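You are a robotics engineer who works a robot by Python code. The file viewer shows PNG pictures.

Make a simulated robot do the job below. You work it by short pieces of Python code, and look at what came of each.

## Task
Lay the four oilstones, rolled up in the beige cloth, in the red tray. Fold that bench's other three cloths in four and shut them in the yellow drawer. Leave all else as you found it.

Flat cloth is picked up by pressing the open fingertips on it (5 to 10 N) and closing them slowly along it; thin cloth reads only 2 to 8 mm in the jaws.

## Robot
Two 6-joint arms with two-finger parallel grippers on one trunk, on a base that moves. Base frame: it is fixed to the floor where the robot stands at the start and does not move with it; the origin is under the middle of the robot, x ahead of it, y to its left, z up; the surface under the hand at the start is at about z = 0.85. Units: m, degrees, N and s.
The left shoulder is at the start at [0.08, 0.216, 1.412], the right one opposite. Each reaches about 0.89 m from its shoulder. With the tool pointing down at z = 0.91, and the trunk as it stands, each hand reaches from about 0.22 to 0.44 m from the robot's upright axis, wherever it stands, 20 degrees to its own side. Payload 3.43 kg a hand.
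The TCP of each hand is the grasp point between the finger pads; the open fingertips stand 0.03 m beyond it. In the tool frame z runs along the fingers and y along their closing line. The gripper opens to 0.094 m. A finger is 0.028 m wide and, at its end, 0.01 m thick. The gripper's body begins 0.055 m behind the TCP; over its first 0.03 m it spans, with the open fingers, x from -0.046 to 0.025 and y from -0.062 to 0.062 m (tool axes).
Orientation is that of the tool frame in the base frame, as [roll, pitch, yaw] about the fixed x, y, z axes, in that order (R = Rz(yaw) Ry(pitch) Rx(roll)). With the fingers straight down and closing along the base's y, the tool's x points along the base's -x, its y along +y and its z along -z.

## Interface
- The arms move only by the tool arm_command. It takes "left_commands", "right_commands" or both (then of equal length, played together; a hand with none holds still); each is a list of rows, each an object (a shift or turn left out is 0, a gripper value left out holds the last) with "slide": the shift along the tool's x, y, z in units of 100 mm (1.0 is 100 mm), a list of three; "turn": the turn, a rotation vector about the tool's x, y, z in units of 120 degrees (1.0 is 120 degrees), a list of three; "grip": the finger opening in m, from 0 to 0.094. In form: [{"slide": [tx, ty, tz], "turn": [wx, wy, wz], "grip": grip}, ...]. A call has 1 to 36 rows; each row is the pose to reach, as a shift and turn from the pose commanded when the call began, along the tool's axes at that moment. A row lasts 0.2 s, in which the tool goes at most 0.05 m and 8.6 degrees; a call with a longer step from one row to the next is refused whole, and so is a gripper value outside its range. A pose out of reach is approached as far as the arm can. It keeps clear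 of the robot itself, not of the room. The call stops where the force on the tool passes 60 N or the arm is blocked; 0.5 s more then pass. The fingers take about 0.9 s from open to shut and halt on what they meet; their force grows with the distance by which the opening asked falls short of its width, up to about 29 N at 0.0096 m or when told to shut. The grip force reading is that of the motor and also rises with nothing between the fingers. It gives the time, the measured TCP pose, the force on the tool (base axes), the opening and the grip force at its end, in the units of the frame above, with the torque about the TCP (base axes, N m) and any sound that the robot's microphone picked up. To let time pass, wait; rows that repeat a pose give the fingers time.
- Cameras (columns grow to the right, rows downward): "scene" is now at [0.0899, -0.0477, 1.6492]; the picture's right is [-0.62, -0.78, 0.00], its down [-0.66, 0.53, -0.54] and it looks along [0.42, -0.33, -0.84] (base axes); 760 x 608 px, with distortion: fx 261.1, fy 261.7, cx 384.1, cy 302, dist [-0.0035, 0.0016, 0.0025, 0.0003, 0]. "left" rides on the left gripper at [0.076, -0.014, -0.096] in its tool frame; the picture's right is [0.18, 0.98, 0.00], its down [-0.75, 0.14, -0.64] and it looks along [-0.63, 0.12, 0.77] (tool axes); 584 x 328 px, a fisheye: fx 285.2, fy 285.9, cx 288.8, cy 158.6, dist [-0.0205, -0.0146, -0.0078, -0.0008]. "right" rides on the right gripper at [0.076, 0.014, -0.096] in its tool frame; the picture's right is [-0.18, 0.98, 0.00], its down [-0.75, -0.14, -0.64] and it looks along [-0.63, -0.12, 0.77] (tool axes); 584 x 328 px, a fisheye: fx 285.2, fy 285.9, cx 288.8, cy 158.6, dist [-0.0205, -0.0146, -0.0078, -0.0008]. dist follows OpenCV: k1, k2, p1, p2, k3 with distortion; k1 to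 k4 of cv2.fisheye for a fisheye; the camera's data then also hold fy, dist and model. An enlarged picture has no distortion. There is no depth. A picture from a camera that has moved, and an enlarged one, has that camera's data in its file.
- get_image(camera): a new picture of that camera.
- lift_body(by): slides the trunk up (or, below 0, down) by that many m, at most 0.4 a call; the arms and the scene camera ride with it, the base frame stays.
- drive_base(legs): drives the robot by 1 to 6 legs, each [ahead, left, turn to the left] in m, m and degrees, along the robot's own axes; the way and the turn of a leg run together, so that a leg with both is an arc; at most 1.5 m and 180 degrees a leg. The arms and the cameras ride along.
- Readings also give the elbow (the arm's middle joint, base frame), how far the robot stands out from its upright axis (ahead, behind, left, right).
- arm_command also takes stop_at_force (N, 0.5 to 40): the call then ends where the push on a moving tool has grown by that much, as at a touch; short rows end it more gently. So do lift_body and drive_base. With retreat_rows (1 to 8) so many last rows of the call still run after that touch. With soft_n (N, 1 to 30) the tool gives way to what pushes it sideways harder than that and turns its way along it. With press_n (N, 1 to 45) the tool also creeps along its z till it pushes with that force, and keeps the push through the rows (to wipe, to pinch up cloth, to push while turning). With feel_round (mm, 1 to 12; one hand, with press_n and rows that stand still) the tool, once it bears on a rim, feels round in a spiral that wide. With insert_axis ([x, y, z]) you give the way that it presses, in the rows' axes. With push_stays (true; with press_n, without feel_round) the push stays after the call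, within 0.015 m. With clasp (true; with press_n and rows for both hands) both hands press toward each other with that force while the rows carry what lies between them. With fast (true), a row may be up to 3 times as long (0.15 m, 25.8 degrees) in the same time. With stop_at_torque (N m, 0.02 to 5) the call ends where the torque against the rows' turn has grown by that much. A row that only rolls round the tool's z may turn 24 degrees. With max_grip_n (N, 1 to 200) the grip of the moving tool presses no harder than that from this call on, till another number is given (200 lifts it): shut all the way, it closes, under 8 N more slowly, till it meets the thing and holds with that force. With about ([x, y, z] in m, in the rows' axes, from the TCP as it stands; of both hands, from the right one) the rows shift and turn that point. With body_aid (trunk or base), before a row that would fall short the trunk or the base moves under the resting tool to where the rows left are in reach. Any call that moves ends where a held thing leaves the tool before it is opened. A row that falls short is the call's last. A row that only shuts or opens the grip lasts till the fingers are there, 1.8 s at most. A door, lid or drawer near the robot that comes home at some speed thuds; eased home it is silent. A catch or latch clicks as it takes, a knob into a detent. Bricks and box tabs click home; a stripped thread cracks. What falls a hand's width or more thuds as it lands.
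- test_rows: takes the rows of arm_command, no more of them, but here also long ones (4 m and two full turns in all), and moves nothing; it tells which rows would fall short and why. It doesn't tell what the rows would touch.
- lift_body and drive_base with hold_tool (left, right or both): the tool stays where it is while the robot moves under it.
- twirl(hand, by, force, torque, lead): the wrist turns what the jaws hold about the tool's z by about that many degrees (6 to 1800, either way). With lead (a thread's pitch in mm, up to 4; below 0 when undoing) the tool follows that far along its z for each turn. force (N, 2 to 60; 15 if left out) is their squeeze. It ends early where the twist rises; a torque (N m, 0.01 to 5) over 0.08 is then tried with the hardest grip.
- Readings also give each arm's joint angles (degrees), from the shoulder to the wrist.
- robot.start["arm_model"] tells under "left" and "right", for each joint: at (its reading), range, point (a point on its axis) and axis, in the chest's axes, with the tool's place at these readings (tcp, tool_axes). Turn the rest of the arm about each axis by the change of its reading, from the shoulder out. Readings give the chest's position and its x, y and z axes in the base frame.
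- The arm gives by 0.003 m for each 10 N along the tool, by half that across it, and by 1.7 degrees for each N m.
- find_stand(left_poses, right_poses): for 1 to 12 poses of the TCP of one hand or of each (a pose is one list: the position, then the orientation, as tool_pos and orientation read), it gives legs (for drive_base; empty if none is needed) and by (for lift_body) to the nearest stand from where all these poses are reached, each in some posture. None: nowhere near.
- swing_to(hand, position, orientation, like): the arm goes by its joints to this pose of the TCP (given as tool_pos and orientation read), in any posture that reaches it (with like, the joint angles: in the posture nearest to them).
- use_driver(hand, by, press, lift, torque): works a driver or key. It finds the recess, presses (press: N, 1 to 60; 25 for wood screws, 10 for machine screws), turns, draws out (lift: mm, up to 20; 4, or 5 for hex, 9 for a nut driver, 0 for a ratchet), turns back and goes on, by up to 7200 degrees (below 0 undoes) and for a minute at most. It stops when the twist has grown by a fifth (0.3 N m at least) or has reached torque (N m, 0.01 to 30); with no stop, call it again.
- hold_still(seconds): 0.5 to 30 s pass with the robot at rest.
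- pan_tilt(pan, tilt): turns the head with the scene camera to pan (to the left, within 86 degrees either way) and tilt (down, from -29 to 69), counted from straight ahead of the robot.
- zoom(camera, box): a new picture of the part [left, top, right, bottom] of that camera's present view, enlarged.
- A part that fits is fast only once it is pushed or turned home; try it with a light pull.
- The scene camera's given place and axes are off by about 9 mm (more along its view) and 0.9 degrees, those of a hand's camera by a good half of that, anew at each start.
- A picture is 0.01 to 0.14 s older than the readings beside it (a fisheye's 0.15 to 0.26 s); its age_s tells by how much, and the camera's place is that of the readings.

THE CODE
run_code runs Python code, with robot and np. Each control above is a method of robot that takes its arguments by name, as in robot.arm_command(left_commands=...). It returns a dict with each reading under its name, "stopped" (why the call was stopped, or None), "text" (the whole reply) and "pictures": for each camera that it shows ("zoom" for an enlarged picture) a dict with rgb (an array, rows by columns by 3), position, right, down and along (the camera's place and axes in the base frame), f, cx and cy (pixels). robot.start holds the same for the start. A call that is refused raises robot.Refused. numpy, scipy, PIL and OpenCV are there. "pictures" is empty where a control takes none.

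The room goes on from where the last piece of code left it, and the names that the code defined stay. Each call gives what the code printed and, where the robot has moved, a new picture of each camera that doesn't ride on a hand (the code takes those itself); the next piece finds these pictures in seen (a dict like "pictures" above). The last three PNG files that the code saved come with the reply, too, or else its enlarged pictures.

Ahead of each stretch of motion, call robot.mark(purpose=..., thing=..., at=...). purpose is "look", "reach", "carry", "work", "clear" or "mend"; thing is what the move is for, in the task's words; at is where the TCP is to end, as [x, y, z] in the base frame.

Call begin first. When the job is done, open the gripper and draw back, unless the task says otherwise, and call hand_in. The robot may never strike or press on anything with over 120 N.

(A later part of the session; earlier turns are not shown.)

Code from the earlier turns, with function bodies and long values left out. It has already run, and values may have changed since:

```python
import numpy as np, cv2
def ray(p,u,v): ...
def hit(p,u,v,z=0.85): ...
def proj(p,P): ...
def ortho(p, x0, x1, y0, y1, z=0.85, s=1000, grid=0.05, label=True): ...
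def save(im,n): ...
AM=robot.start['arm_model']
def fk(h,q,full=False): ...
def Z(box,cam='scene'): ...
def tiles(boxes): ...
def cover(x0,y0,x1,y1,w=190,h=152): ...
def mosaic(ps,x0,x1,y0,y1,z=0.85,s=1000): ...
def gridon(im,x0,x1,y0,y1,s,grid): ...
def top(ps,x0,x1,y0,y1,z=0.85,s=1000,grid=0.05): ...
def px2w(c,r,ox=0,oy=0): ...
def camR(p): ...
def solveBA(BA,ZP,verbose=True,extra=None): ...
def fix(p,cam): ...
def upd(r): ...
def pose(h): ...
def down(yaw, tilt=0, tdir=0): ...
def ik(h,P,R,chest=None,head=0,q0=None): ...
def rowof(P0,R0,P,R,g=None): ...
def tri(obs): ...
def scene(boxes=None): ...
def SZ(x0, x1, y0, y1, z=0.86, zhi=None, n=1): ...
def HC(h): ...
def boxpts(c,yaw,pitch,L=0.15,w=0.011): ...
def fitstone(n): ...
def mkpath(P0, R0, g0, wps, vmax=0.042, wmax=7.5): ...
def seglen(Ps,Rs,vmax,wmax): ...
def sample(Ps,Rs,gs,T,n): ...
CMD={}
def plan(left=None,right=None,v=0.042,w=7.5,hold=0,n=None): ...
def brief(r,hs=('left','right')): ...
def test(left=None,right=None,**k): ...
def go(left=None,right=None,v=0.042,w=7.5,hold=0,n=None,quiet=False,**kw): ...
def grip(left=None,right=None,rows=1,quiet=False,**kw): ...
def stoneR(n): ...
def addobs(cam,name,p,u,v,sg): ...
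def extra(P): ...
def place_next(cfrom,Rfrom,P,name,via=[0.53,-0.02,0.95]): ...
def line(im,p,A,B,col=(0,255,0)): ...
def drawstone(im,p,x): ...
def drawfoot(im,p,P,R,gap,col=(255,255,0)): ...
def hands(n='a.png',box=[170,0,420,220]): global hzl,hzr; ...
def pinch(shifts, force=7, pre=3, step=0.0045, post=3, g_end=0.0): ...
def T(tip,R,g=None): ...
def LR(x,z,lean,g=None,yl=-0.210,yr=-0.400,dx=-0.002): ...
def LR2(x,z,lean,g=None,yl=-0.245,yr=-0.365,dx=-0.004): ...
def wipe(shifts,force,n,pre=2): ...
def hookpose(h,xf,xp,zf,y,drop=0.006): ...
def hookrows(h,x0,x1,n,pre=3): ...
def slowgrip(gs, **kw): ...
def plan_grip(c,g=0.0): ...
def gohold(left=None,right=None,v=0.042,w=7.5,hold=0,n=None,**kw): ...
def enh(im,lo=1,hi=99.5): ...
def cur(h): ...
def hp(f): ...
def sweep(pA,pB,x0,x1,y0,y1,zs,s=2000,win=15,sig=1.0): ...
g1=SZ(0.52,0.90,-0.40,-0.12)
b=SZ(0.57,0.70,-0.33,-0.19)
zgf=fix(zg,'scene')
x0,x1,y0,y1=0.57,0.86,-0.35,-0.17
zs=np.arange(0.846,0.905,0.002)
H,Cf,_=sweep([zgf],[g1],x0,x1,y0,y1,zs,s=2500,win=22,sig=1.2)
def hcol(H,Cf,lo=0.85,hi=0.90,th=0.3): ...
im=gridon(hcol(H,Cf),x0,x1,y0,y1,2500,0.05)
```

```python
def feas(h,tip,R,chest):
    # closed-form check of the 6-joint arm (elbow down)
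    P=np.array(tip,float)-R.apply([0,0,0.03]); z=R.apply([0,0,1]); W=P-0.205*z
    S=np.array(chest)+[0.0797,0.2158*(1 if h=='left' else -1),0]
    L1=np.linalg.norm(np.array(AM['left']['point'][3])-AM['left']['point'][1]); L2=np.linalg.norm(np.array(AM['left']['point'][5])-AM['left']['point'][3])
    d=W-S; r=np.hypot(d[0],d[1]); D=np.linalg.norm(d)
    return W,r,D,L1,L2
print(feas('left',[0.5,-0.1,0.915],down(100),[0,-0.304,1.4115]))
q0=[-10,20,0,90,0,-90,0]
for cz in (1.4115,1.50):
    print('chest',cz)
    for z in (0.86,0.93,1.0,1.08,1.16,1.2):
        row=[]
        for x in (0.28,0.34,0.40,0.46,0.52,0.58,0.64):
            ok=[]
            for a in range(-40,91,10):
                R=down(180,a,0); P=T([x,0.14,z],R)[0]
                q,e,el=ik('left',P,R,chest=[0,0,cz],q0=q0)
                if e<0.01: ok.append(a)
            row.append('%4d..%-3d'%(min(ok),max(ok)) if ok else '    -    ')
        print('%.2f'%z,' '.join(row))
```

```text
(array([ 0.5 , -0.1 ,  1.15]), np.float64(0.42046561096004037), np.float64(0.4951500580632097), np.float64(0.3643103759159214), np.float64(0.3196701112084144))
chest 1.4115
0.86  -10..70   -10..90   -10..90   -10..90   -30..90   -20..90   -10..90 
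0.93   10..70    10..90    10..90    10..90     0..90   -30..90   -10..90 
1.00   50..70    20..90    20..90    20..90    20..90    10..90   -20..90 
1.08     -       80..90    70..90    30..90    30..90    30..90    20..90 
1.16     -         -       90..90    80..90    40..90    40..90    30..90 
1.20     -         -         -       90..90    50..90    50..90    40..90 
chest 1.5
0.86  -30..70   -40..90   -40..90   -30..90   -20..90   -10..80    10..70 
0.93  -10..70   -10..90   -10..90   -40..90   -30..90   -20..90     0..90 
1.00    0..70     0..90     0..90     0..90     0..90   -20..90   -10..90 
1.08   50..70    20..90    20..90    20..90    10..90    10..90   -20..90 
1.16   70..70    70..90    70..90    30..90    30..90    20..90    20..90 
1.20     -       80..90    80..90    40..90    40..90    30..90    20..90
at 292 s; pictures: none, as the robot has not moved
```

```python
RB=down(208)
es=np.array([np.cos(np.radians(28)),np.sin(np.radians(28)),0]); et=np.array([-es[1],es[0],0])
B=np.array([0.602,-0.270,0.851])
PB=B-0.002*es-0.030*et
hv=np.r_[PB[:2]-0.006*es[:2],0.918]
wp=[([0.61,-0.40,0.948],down(232,3,0),0.044),(hv,RB,0.040)]
t=test(right=wp)
if 'short' not in t['text']:
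    robot.mark(purpose='reach',thing='grey cloth, near corner',at=[float(v) for v in hv])
    go(right=wp)
    hzr=fix(Z([170,0,420,200],'right'),'right'); save(enh(hzr['rgb']),'a.png')
    g2=SZ(0.55,0.70,-0.36,-0.20); save(enh(g2['rgb']),'b.png')
```

```text
11 rows: every row is in reach
t=294.7 stopped=None
 right [ 0.6079 -0.3001  0.9187] [ 179.7    0.1 -152. ] F=[ 1.2  1.9 -0.3] gap=0.0407 gf=0.1
 right joints allow a turn about the tool's z of: [170.0, -160.0]
at 295 s; pictures: scene, a.png, b.png
```

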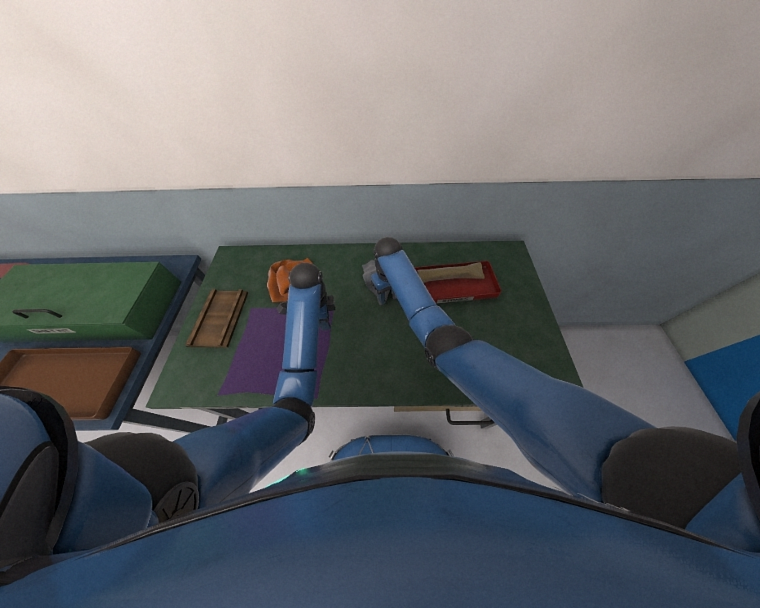

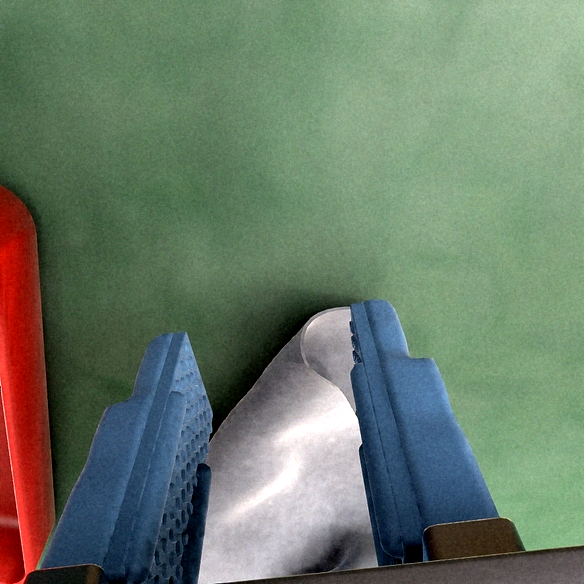

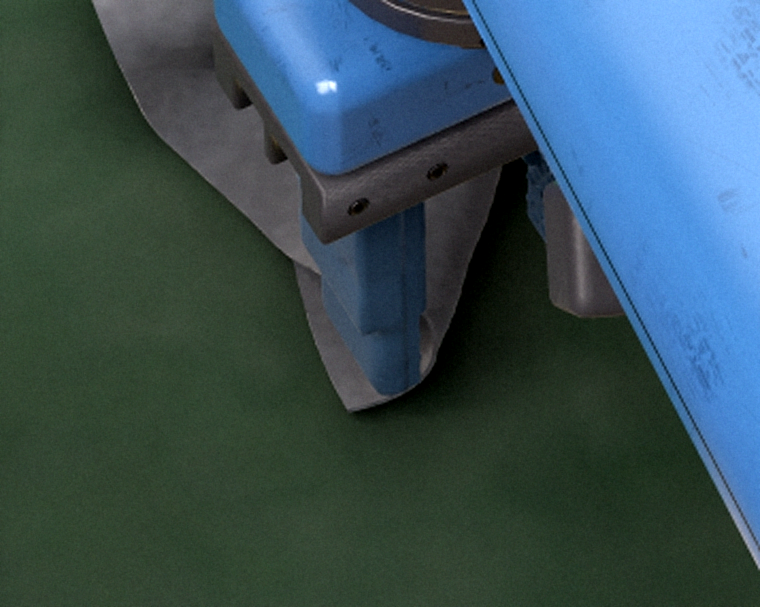

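```python
hzr=fix(Z([215,60,335,180],'right'),'right')
im=enh(hzr['rgb']).copy()
save(im,'a.png')
save(enh(b['rgb']),'b.png')
print(b['position'],hzr['position'])
```

```text
[ 0.1099 -0.297   1.649 ] [ 0.5324 -0.3236  1.0137]
at 295 s; pictures: a.png, b.png
```

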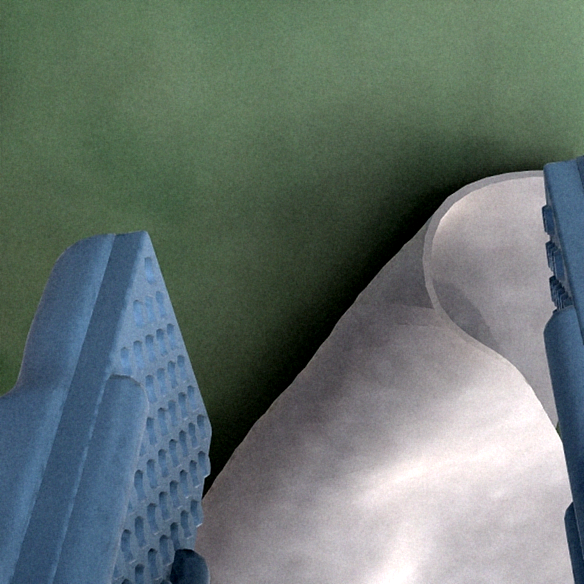

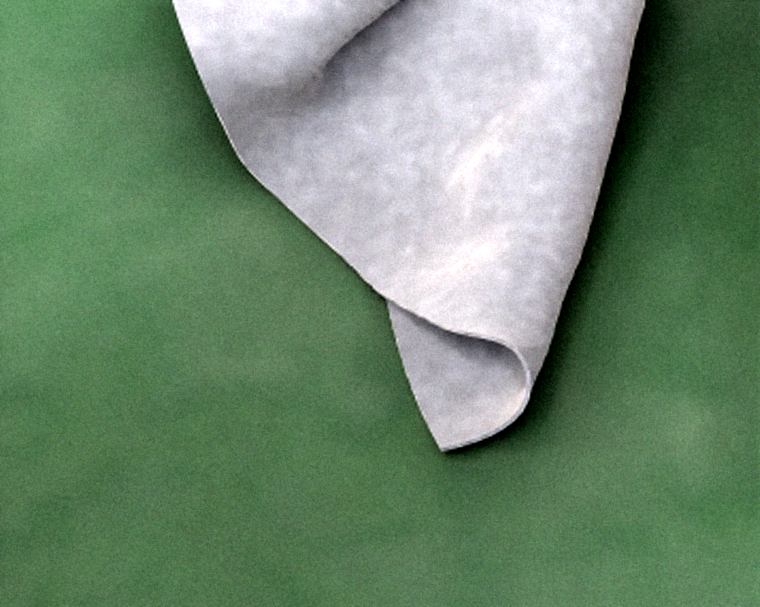

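```python
im=enh(hzr['rgb']).copy(); im2=enh(b['rgb']).copy()
Pp=np.r_[PB[:2],0.8813]
for I,p in ((im,hzr),(im2,b)):
    drawfoot(I,p,Pp,RB,0.040,(255,0,0)); drawfoot(I,p,Pp+[0,0,0.015],RB,0.040,(255,255,0))
save(im,'a.png'); save(im2,'b.png')
for uv in [(540,175),(490,180),(440,210),(428,260),(440,305),(480,343),(520,370),(555,430)]:
    print(uv,[ (round(float((hit(hzr,*uv,z)-B)@es)*1000),round(float((hit(hzr,*uv,z)-B)@et)*1000)) for z in (0.851,0.858,0.865,0.872)])
for uv in [(442,449),(490,436),(520,412),(528,375),(510,345),(460,332),(420,316),(388,298)]:
    print(uv,[ (round(float((hit(b,*uv,z)-B)@es)*1000),round(float((hit(b,*uv,z)-B)@et)*1000)) for z in (0.851,0.858,0.865,0.872)])
```

```text
(540, 175) [(-2, -5), (-6, -6), (-10, -6), (-13, -6)]
(490, 180) [(-3, -12), (-6, -12), (-10, -12), (-14, -12)]
(440, 210) [(0, -19), (-3, -19), (-7, -19), (-11, -19)]
(428, 260) [(8, -22), (4, -22), (0, -21), (-4, -21)]
(440, 305) [(16, -21), (11, -21), (7, -21), (2, -21)]
(480, 343) [(23, -17), (19, -16), (14, -16), (9, -16)]
(520, 370) [(29, -11), (24, -11), (19, -12), (14, -12)]
(555, 430) [(42, -7), (36, -7), (31, -8), (25, -8)]
(442, 449) [(-2, 1), (-6, 3), (-10, 4), (-14, 6)]
(490, 436) [(-4, -11), (-8, -9), (-12, -7), (-16, -5)]
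(520, 412) [(-2, -20), (-6, -18), (-9, -16), (-13, -14)]
(528, 375) [(6, -26), (2, -24), (-2, -22), (-6, -20)]
(510, 345) [(16, -26), (12, -24), (8, -22), (3, -20)]
(460, 332) [(24, -18), (20, -16), (16, -14), (12, -12)]
(420, 316) [(33, -12), (29, -10), (25, -8), (20, -6)]
(388, 298) [(41, -8), (37, -6), (33, -4), (28, -2)]
at 295 s; pictures: a.png, b.png
```

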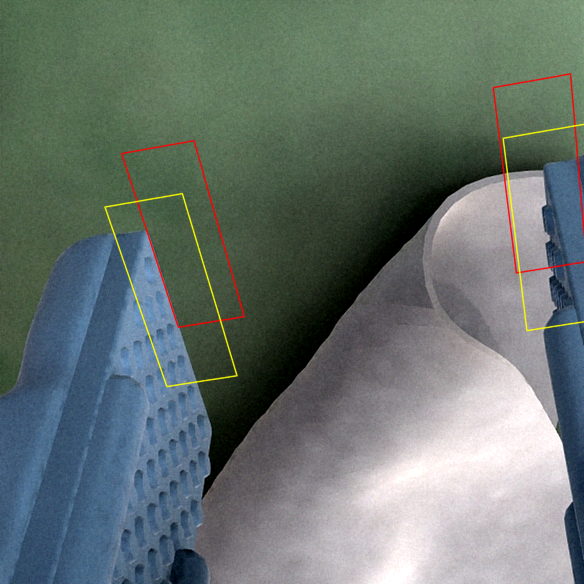

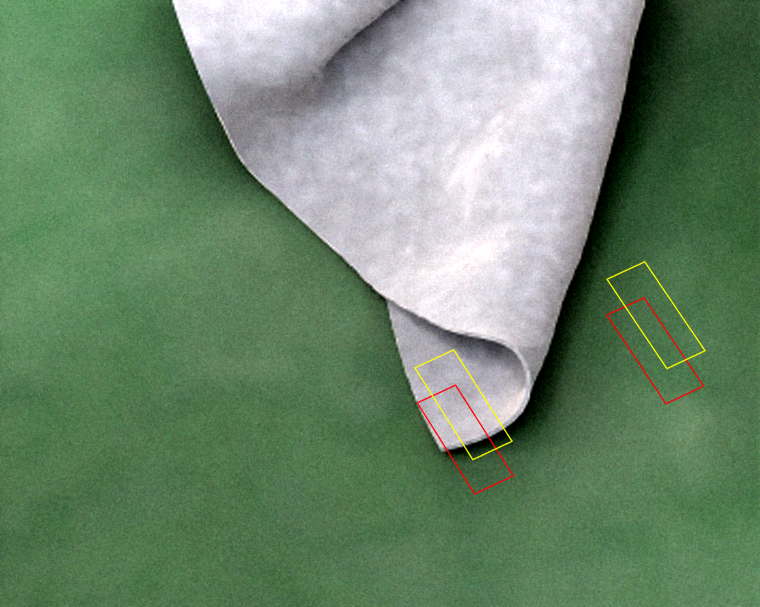

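```python
PB=B+0.001*es-0.028*et
robot.mark(purpose='reach',thing='grey cloth, near corner',at=[float(PB[0]),float(PB[1]),0.882])
go(right=[(np.r_[PB[:2]-0.002*es[:2],0.896],RB,0.040),(np.r_[PB[:2],0.8845],RB,0.040)],v=0.02)
pinch({'right':0.019*et},force=6,pre=1,step=0.005,post=1)
hzr=fix(Z([215,60,365,210],'right'),'right'); save(enh(hzr['rgb']),'a.png')
g2=SZ(0.55,0.70,-0.36,-0.20); save(enh(g2['rgb']),'b.png')
```

```text
t=295.6 stopped=None
 right [ 0.6162 -0.295   0.8842] [-179.9   -0.1 -152. ] F=[0.4 2.9 0.4] gap=0.0407 gf=0.1
 right joints allow a turn about the tool's z of: [170.0, -160.0]
t=298.2 stopped=None
 right [ 0.6085 -0.2784  0.8814] [-179.8    0.2 -152. ] F=[ 0.5 -0.6  5.3] gap=0.0023 gf=28.6
 right joints allow a turn about the tool's z of: [170.0, -160.0]
at 298 s; pictures: scene, a.png, b.png
```

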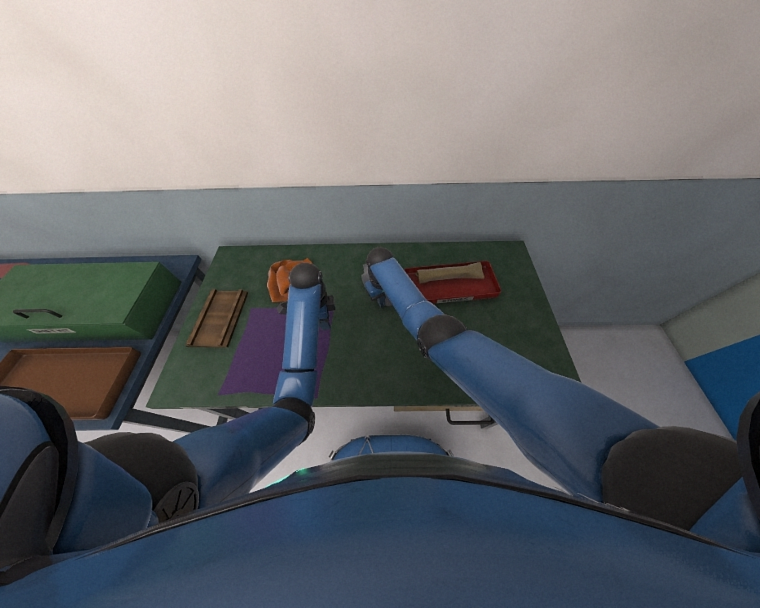

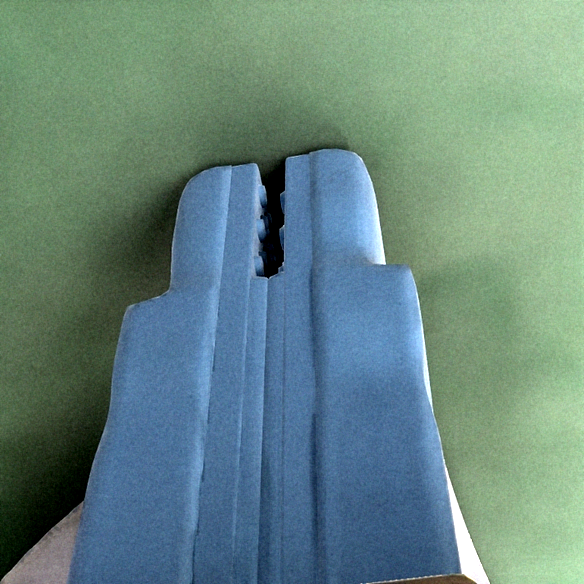

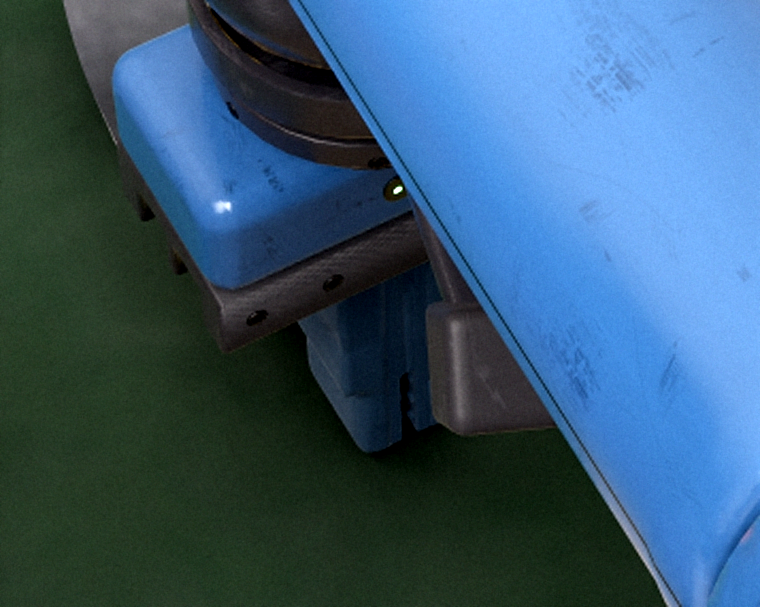

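```python
wp=[([0.595,-0.280,0.895],RB,0.0),([0.50,-0.31,0.908],down(212),0.0),([0.41,-0.39,0.912],down(222),0.0)]
t=test(right=wp,v=0.03)
if 'short' not in t['text']:
    robot.mark(purpose='work',thing='grey cloth: draw it out by the corner',at=[0.41,-0.39,0.912])
    gohold(right=wp,v=0.03)
    g2=SZ(0.36,0.72,-0.46,-0.16); save(enh(g2['rgb']),'a.png')
    save(top(g2,0.36,0.72,-0.46,-0.16,z=0.852,s=2200),'b.png')
    save(HC('right')['rgb'],'c.png')
```

```text
10 rows: every row is in reach
t=300.5 stopped=None
 right [ 0.4086 -0.3901  0.9113] [ 179.8    0.  -137.8] F=[0.8 1.1 0.1] gap=0.0023 gf=29.2
 right joints allow a turn about the tool's z of: [190.0, -150.0]
at 301 s; pictures: scene, a.png, b.png, c.png
```

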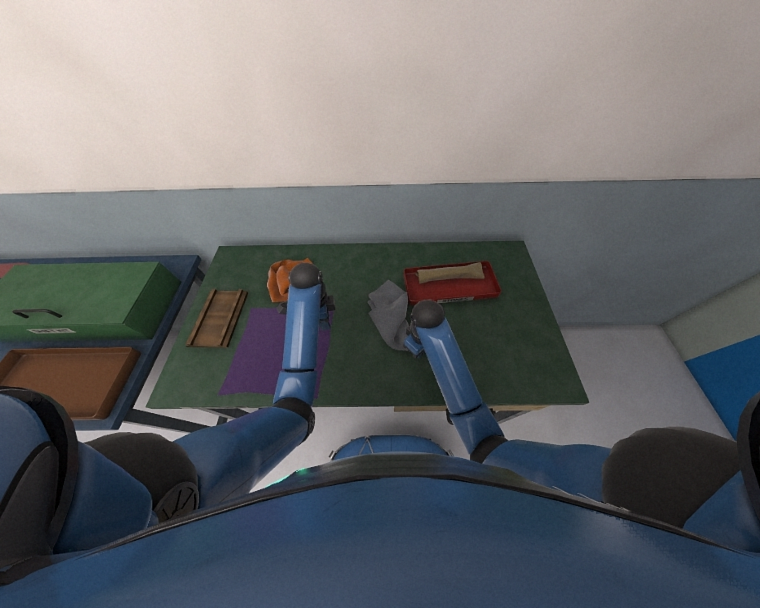

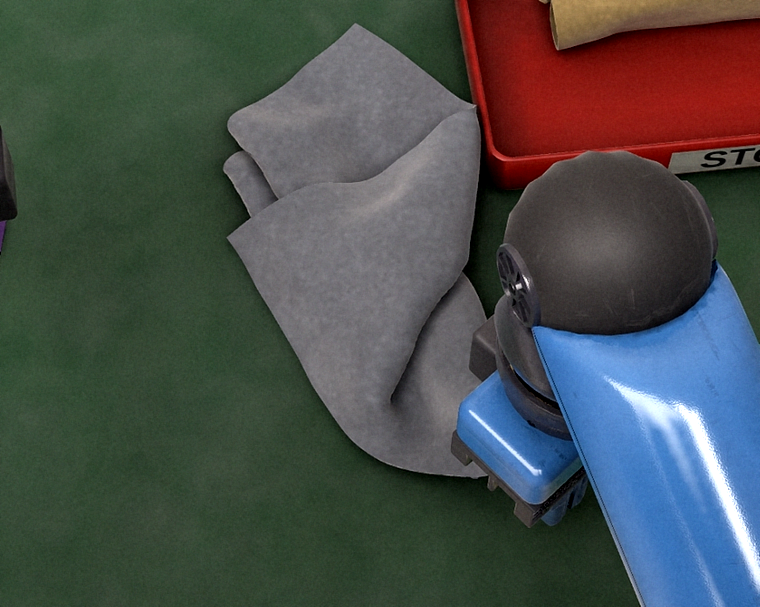

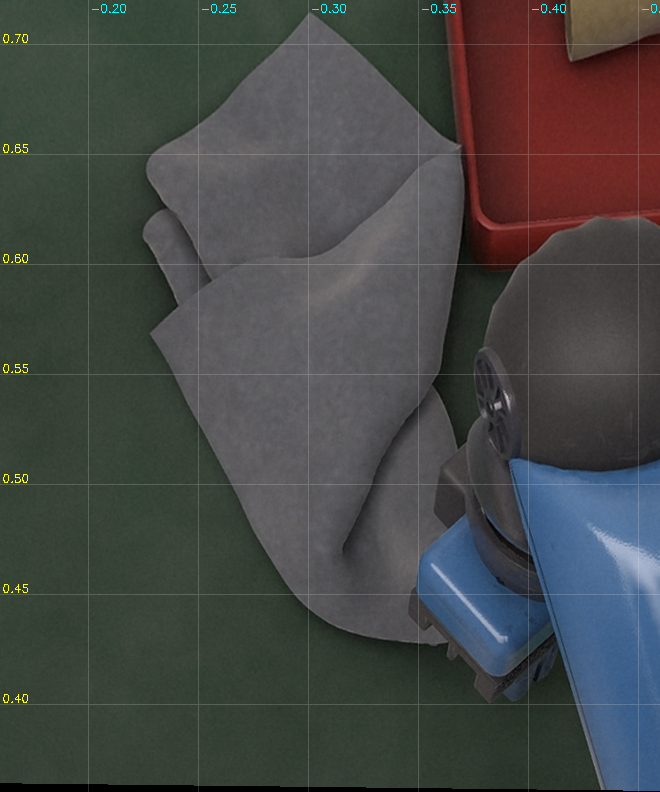

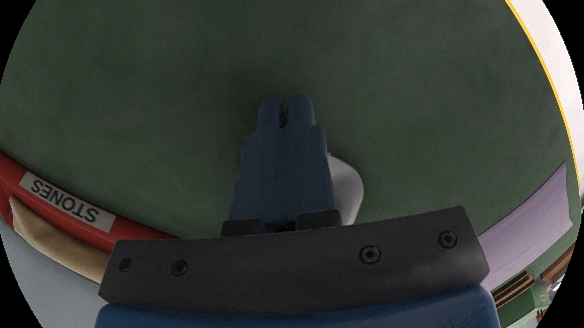

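```python
A=np.array([0.571,-0.229,0.851]); RA=down(118)
hv=A-0.022*es+0.025*et; hv[2]=0.922
wp=[(hv,RA,0.034)]
t=test(left=wp)
if 'short' not in t['text']:
    robot.mark(purpose='reach',thing='grey cloth, second corner',at=[float(v) for v in hv])
    go(left=wp)
    hzl=fix(Z([190,50,410,220],'left'),'left'); save(enh(hzl['rgb']),'a.png')
    g3=SZ(0.48,0.66,-0.34,-0.18); save(enh(g3['rgb']),'b.png')
```

```text
5 rows: every row is in reach
t=302.1 stopped=None
 left [ 0.5389 -0.2182  0.9231] [179.8  -0.1 117.6] F=[-1.6  0.   0.7] gap=0.0327 gf=0.1
 left joints allow a turn about the tool's z of: [120.0, -210.0]
at 302 s; pictures: scene, a.png, b.png
```

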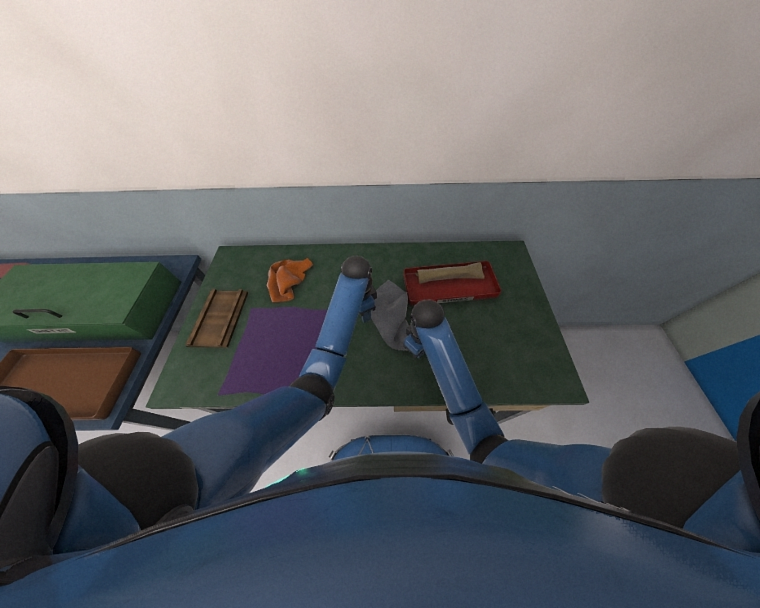

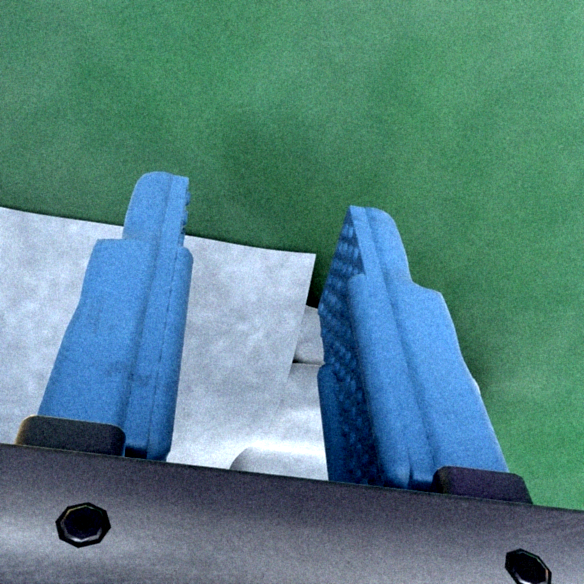

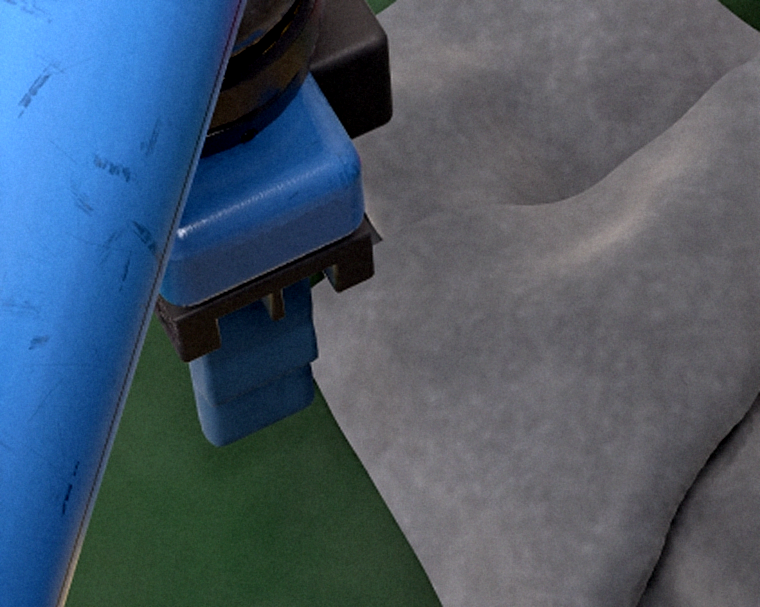

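```python
PA,e=tri([(hzl,315,254),(g2,227,238)]); print('A',PA,e)
for uv in [(315,254),(250,246),(190,236),(120,224),(5,208),(304,306),(320,310),(293,362),(231,468)]:
    print(uv,[ (round(float((hit(hzl,*uv,z)-A)@es)*1000),round(float((hit(hzl,*uv,z)-A)@et)*1000)) for z in (0.851,0.858,0.865,0.872)])
print()
for uv in [(227,238),(245,268),(265,303),(290,345),(315,388),(250,217),(224,170),(278,200)]:
    print(uv,[ (round(float((hit(g2,*uv,z)-A)@es)*1000),round(float((hit(g2,*uv,z)-A)@et)*1000)) for z in (0.851,0.858,0.865,0.872)])
save(enh(HC('left')['rgb']),'a.png')
```

```text
A [ 0.5695 -0.2284  0.8498] [1.2, 0.7]
(315, 254) [(-1, 2), (-3, 6), (-4, 10), (-6, 14)]
(250, 246) [(-20, 1), (-21, 5), (-22, 9), (-23, 13)]
(190, 236) [(-38, 1), (-38, 5), (-38, 9), (-38, 13)]
(120, 224) [(-58, 1), (-57, 6), (-56, 10), (-56, 14)]
(5, 208) [(-90, 1), (-88, 5), (-86, 9), (-84, 13)]
(304, 306) [(0, -17), (-2, -13), (-3, -8), (-5, -3)]
(320, 310) [(5, -18), (4, -13), (2, -8), (0, -3)]
(293, 362) [(2, -41), (0, -35), (-2, -29), (-3, -23)]
(231, 468) [(-10, -97), (-12, -89), (-13, -81), (-14, -73)]

(227, 238) [(-2, 2), (-6, 3), (-10, 4), (-14, 6)]
(245, 268) [(-24, 2), (-27, 3), (-31, 4), (-35, 6)]
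(265, 303) [(-48, 2), (-51, 3), (-55, 4), (-58, 6)]
(290, 345) [(-77, 2), (-80, 3), (-83, 4), (-86, 6)]
(315, 388) [(-105, 2), (-108, 3), (-111, 4), (-114, 6)]
(250, 217) [(4, -15), (0, -14), (-4, -12), (-8, -11)]
(224, 170) [(38, -17), (34, -15), (30, -13), (26, -12)]
(278, 200) [(6, -34), (2, -32), (-2, -31), (-6, -29)]
at 302 s; pictures: a.png
```

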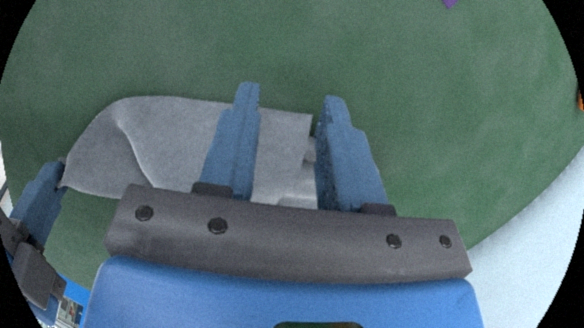

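```python
PA=A-0.026*es+0.0025*et
robot.mark(purpose='reach',thing='grey cloth, second corner',at=[float(PA[0]),float(PA[1]),0.882])
go(left=[(np.r_[PA[:2]+0.003*et[:2],0.898],RA,0.032),(np.r_[PA[:2],0.8845],RA,0.032)],v=0.02)
pinch({'left':-0.014*es},force=6,pre=1,step=0.005,post=1)
hzl=fix(Z([190,50,410,220],'left'),'left'); save(enh(hzl['rgb']),'a.png')
g3=SZ(0.48,0.66,-0.34,-0.18); save(enh(g3['rgb']),'b.png')
```

```text
t=303.6 stopped=None
 left [ 0.5477 -0.239   0.8836] [-179.9    0.3  118.1] F=[-2.2  2.  -0.2] gap=0.0319 gf=0.0
 left joints allow a turn about the tool's z of: [120.0, -210.0]
t=306.3 stopped=None
 left [ 0.536  -0.2456  0.8813] [179.7   0.6 118. ] F=[0.6 2.6 4. ] gap=0.0023 gf=29.2
 left joints allow a turn about the tool's z of: [130.0, -210.0]
at 306 s; pictures: scene, a.png, b.png
```

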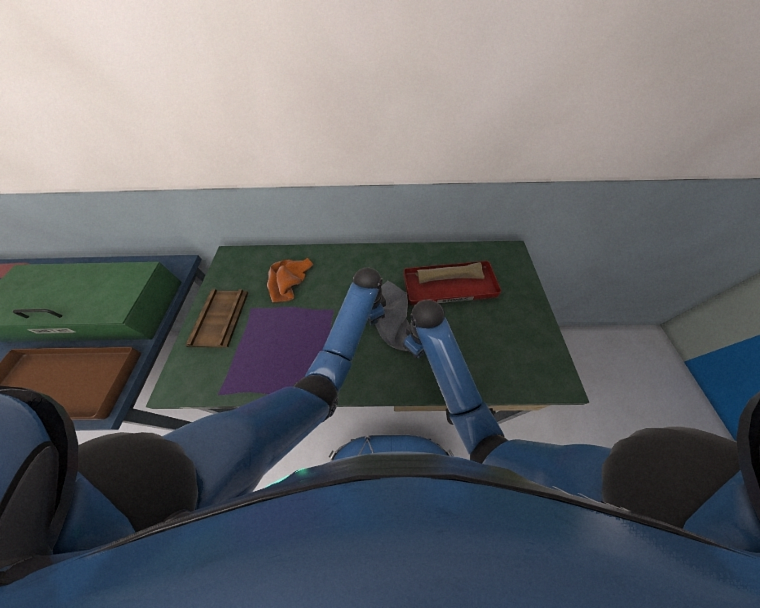

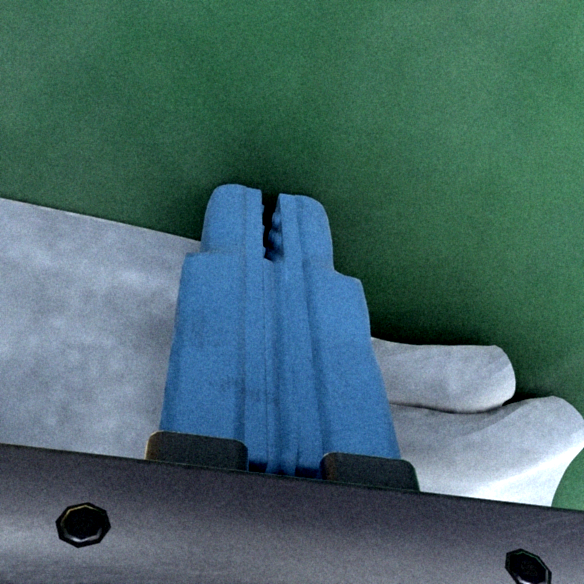

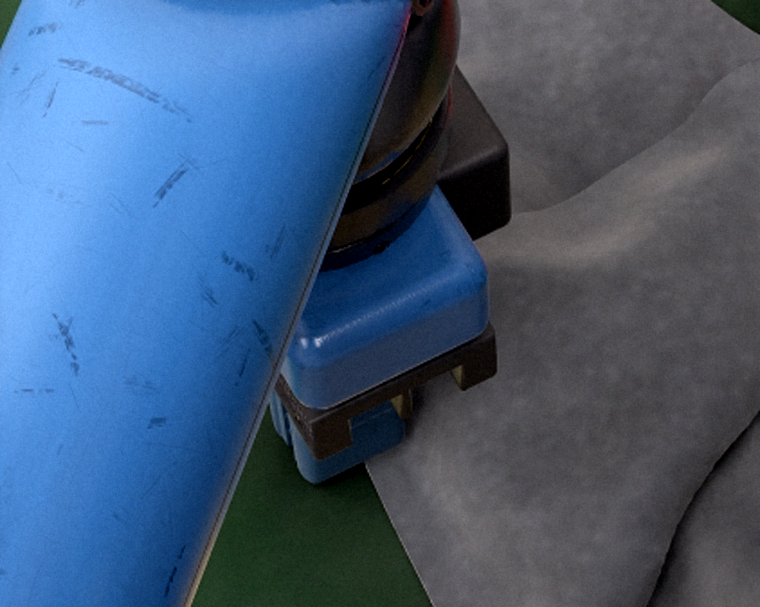

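```python
L=[T([0.540,-0.240,0.875],down(122,2,0),0),T([0.55,-0.205,0.95],down(145,15,0),0),T([0.55,-0.182,1.06],down(168,31,0),0),T([0.55,-0.175,1.17],down(180,44,0),0)]
Rr=[T([0.42,-0.39,0.895],down(226,7,0),0),T([0.48,-0.395,0.96],down(245,20,0),0),T([0.53,-0.388,1.06],down(262,32,0),0),T([0.55,-0.385,1.17],down(270,44,0),0)]
t=test(left=L,right=Rr,v=0.035)
if 'short' not in t['text']:
    robot.mark(purpose='work',thing='grey cloth: lift and spread',at=[float(v) for v in L[-1][0]])
    gohold(left=L,right=Rr,v=0.035)
    g3=SZ(0.45,0.65,-0.46,-0.10,z=0.86,zhi=1.2); save(enh(g3['rgb']),'a.png')
    save(np.hstack([HC('left')['rgb'],HC('right')['rgb']]),'b.png')
```

```text
13 rows: every row is in reach
t=309.4 stopped=None
 left [ 0.5304 -0.1755  1.1887] [179.7  43.4 179.6] F=[-2.5  1.3 -2.4] gap=0.0023 gf=29.1
 right [ 0.5296 -0.3844  1.1918] [-135.9   -0.4  -90. ] F=[-0.5 -0.6 -2.2] gap=0.0023 gf=29.2
 left joints allow a turn about the tool's z of: [180.0, -160.0]
 right joints allow a turn about the tool's z of: [250.0, -90.0]
at 311 s; pictures: scene, a.png, b.png
```

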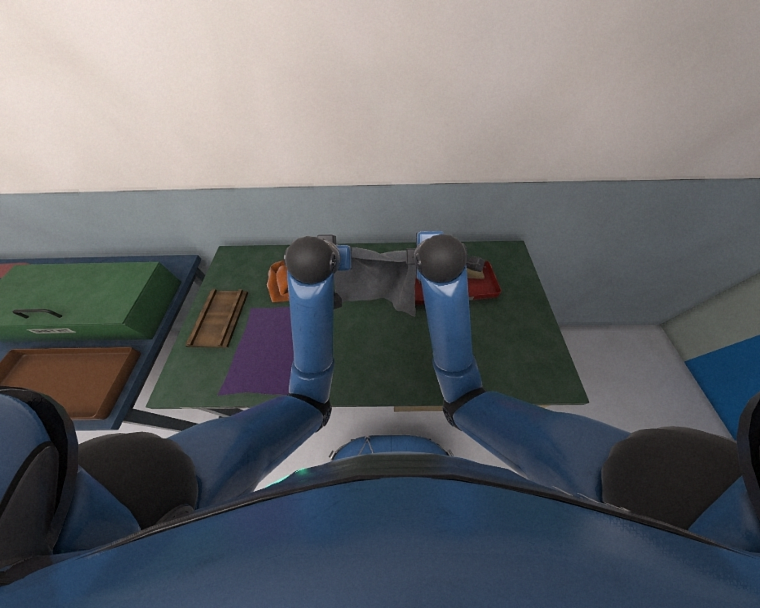

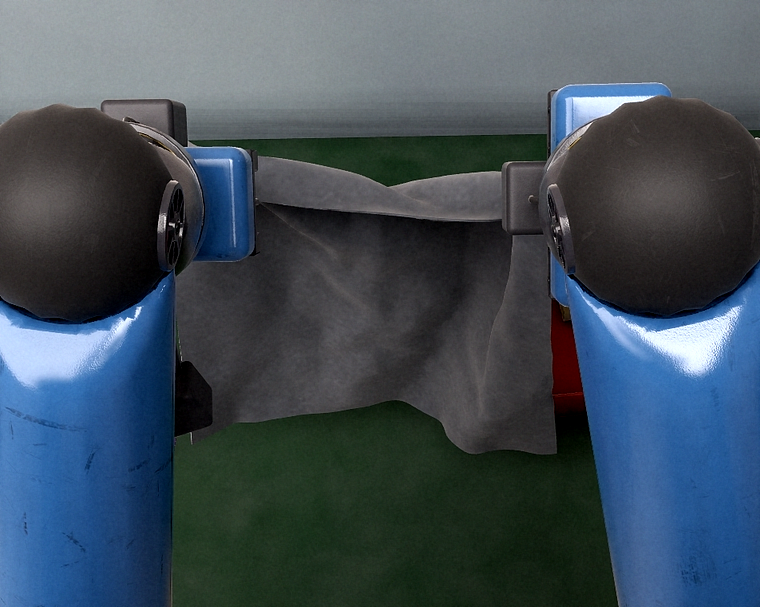

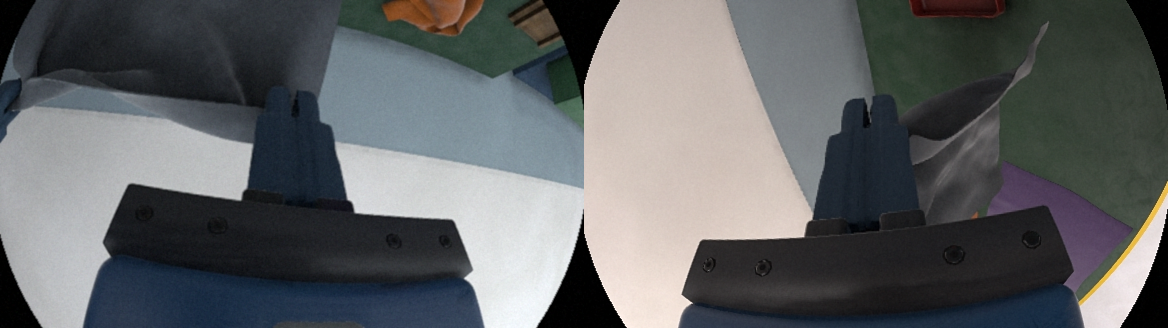

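```python
l=HC('left'); r=HC('right')
hzl=fix(Z([0,0,360,200],'left'),'left'); hzr=fix(Z([250,0,500,240],'right'),'right')
save(enh(hzl['rgb']),'a.png'); save(enh(hzr['rgb']),'b.png')
g4=SZ(0.50,0.60,-0.40,-0.16,z=1.1,zhi=1.2); save(enh(g4['rgb']),'c.png')
print(tri([(g3,556,454),(r,1048-584,22)]))
```

```text
(array([ 0.5152, -0.3934,  0.9363]), [2.2, 1.2])
at 313 s; pictures: a.png, b.png, c.png
```

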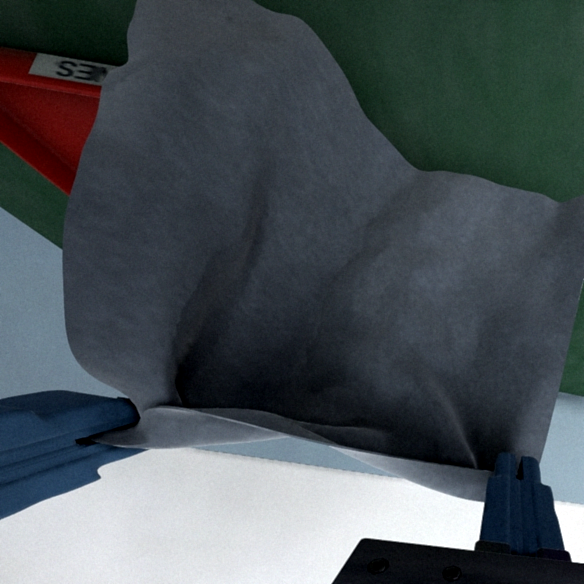

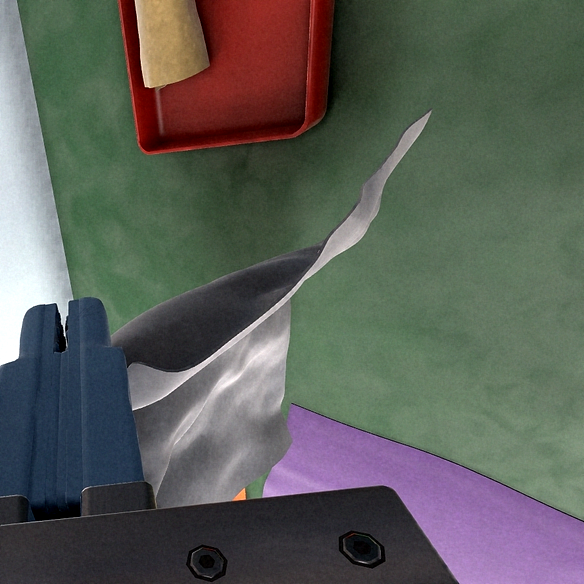

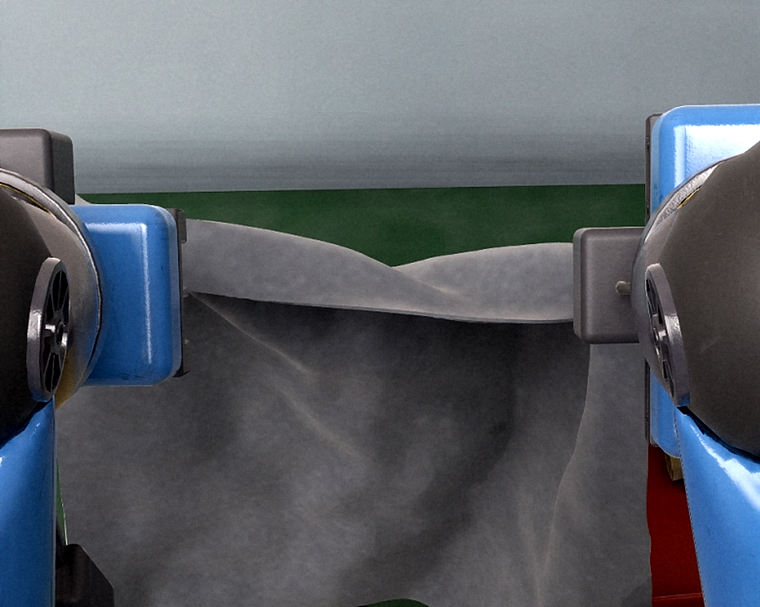

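```python
robot.mark(purpose='work',thing='grey cloth: lay the lower half flat',at=[0.43,-0.28,1.19])
r=upd(robot.drive_base(legs=[[-0.10,0,0]])); CMD.clear(); brief(r); print(r['robot x, y, heading'])
yl,yr=pose('left')[0][1],pose('right')[0][1]
def LR(x,z,al,ar=None,yl_=None,yr_=None):
    return T([x,yl if yl_ is None else yl_,z],down(180,al,0),0),T([x,yr if yr_ is None else yr_,z],down(270,al if ar is None else ar,0),0)
pts=[(0.40,1.145,44),(0.375,1.112,42),(0.395,1.092,38),(0.44,1.066,34),(0.485,1.032,31),(0.53,0.992,30)]
L=[LR(*p)[0] for p in pts]; Rr=[LR(*p)[1] for p in pts]
t=test(left=L,right=Rr,v=0.022)
if 'short' not in t['text']:
    robot.mark(purpose='work',thing='grey cloth: lay the lower half flat',at=[float(v) for v in L[-1][0]])
    gohold(left=L,right=Rr,v=0.022)
    g3=SZ(0.33,0.60,-0.46,-0.10,z=0.85,zhi=1.0); save(enh(g3['rgb']),'a.png')
    save(np.hstack([HC('left')['rgb'],HC('right')['rgb']]),'b.png')
    save(top(g3,0.30,0.60,-0.46,-0.10,z=0.852,s=2000),'c.png')
```

```text
t=315.0 stopped=None
 left [ 0.4282 -0.1759  1.1893] [179.6  43.5 179.6] F=[-2.2  0.7  0. ] gap=0.0023 gf=28.7
 right [ 0.4274 -0.3846  1.1922] [-135.8   -0.4  -90. ] F=[-0.7 -0.6 -1.3] gap=0.0023 gf=29.3
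[-0.1023, -0.3036, -0.0]
15 rows: every row is in reach
t=319.3 stopped=None
 left [ 0.5173 -0.1761  1.0169] [179.8  29.8 179.6] F=[-1.6  3.7 -0.9] gap=0.0023 gf=28.3
 right [ 0.517  -0.3843  1.0168] [-149.9    0.   -89.9] F=[ 0.1  1.7 -0.4] gap=0.0023 gf=29.3
 left joints allow a turn about the tool's z of: [180.0, -160.0]
 right joints allow a turn about the tool's z of: [240.0, -90.0]
at 319 s; pictures: scene, a.png, b.png, c.png
```

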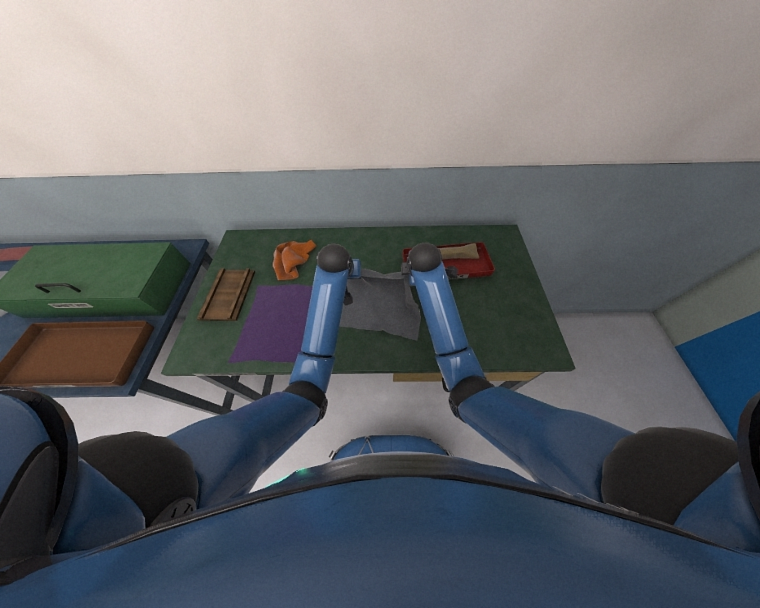

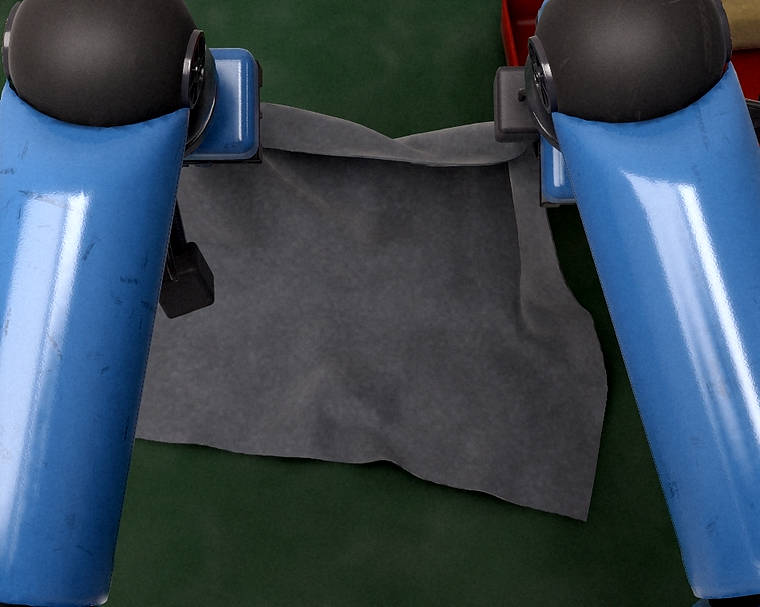

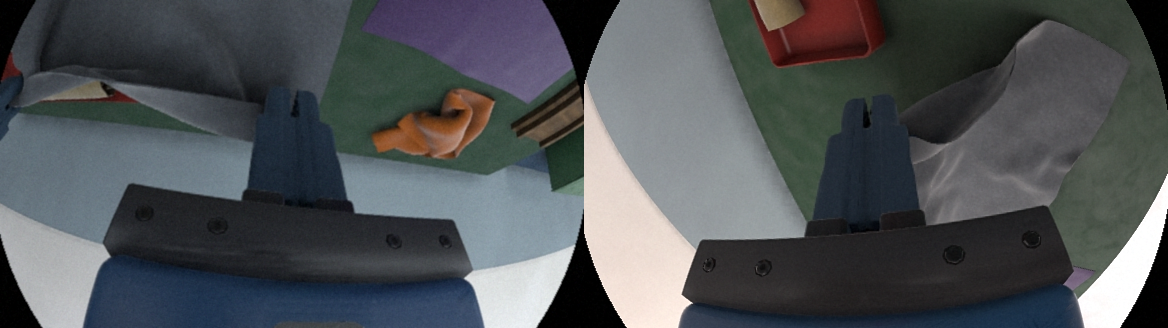

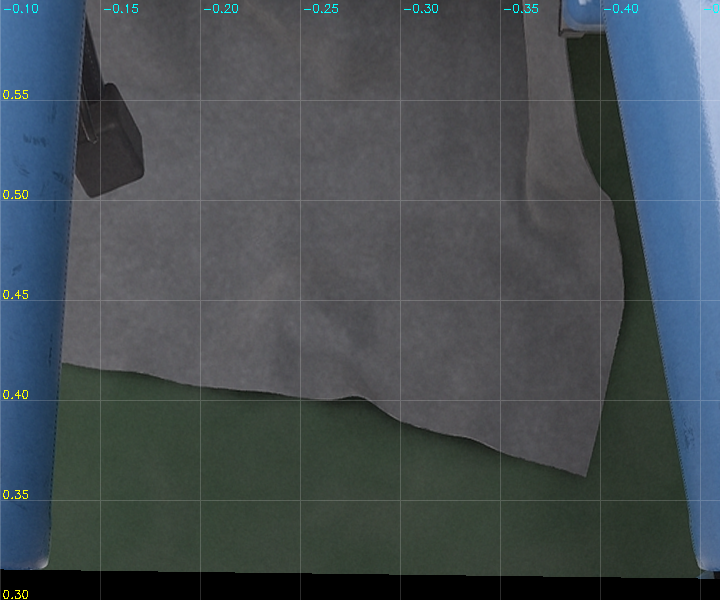

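```python
l=HC('left'); r=HC('right')
print('R corner',tri([(g3,587,521),(r,1130-584,60)]))
print('R side',hit(r,1048-584,20,0.852),hit(r,1016-584,45,0.852))
save(np.hstack([np.array(top([l],0.30,0.62,-0.30,-0.02,z=0.852,s=2000)),np.array(top([r],0.30,0.62,-0.48,-0.20,z=0.852,s=2000))]),'a.png')
hzl=fix(Z([200,0,420,160],'left'),'left'); hzr=fix(Z([300,0,570,230],'right'),'right')
save(enh(hzl['rgb']),'b.png'); save(enh(hzr['rgb']),'c.png')
```

```text
R corner (array([ 0.362 , -0.3947,  0.85  ]), [1.7, 0.9])
R side [ 0.4443 -0.4118  0.852 ] [ 0.4719 -0.3852  0.852 ]
at 319 s; pictures: a.png, b.png, c.png
```

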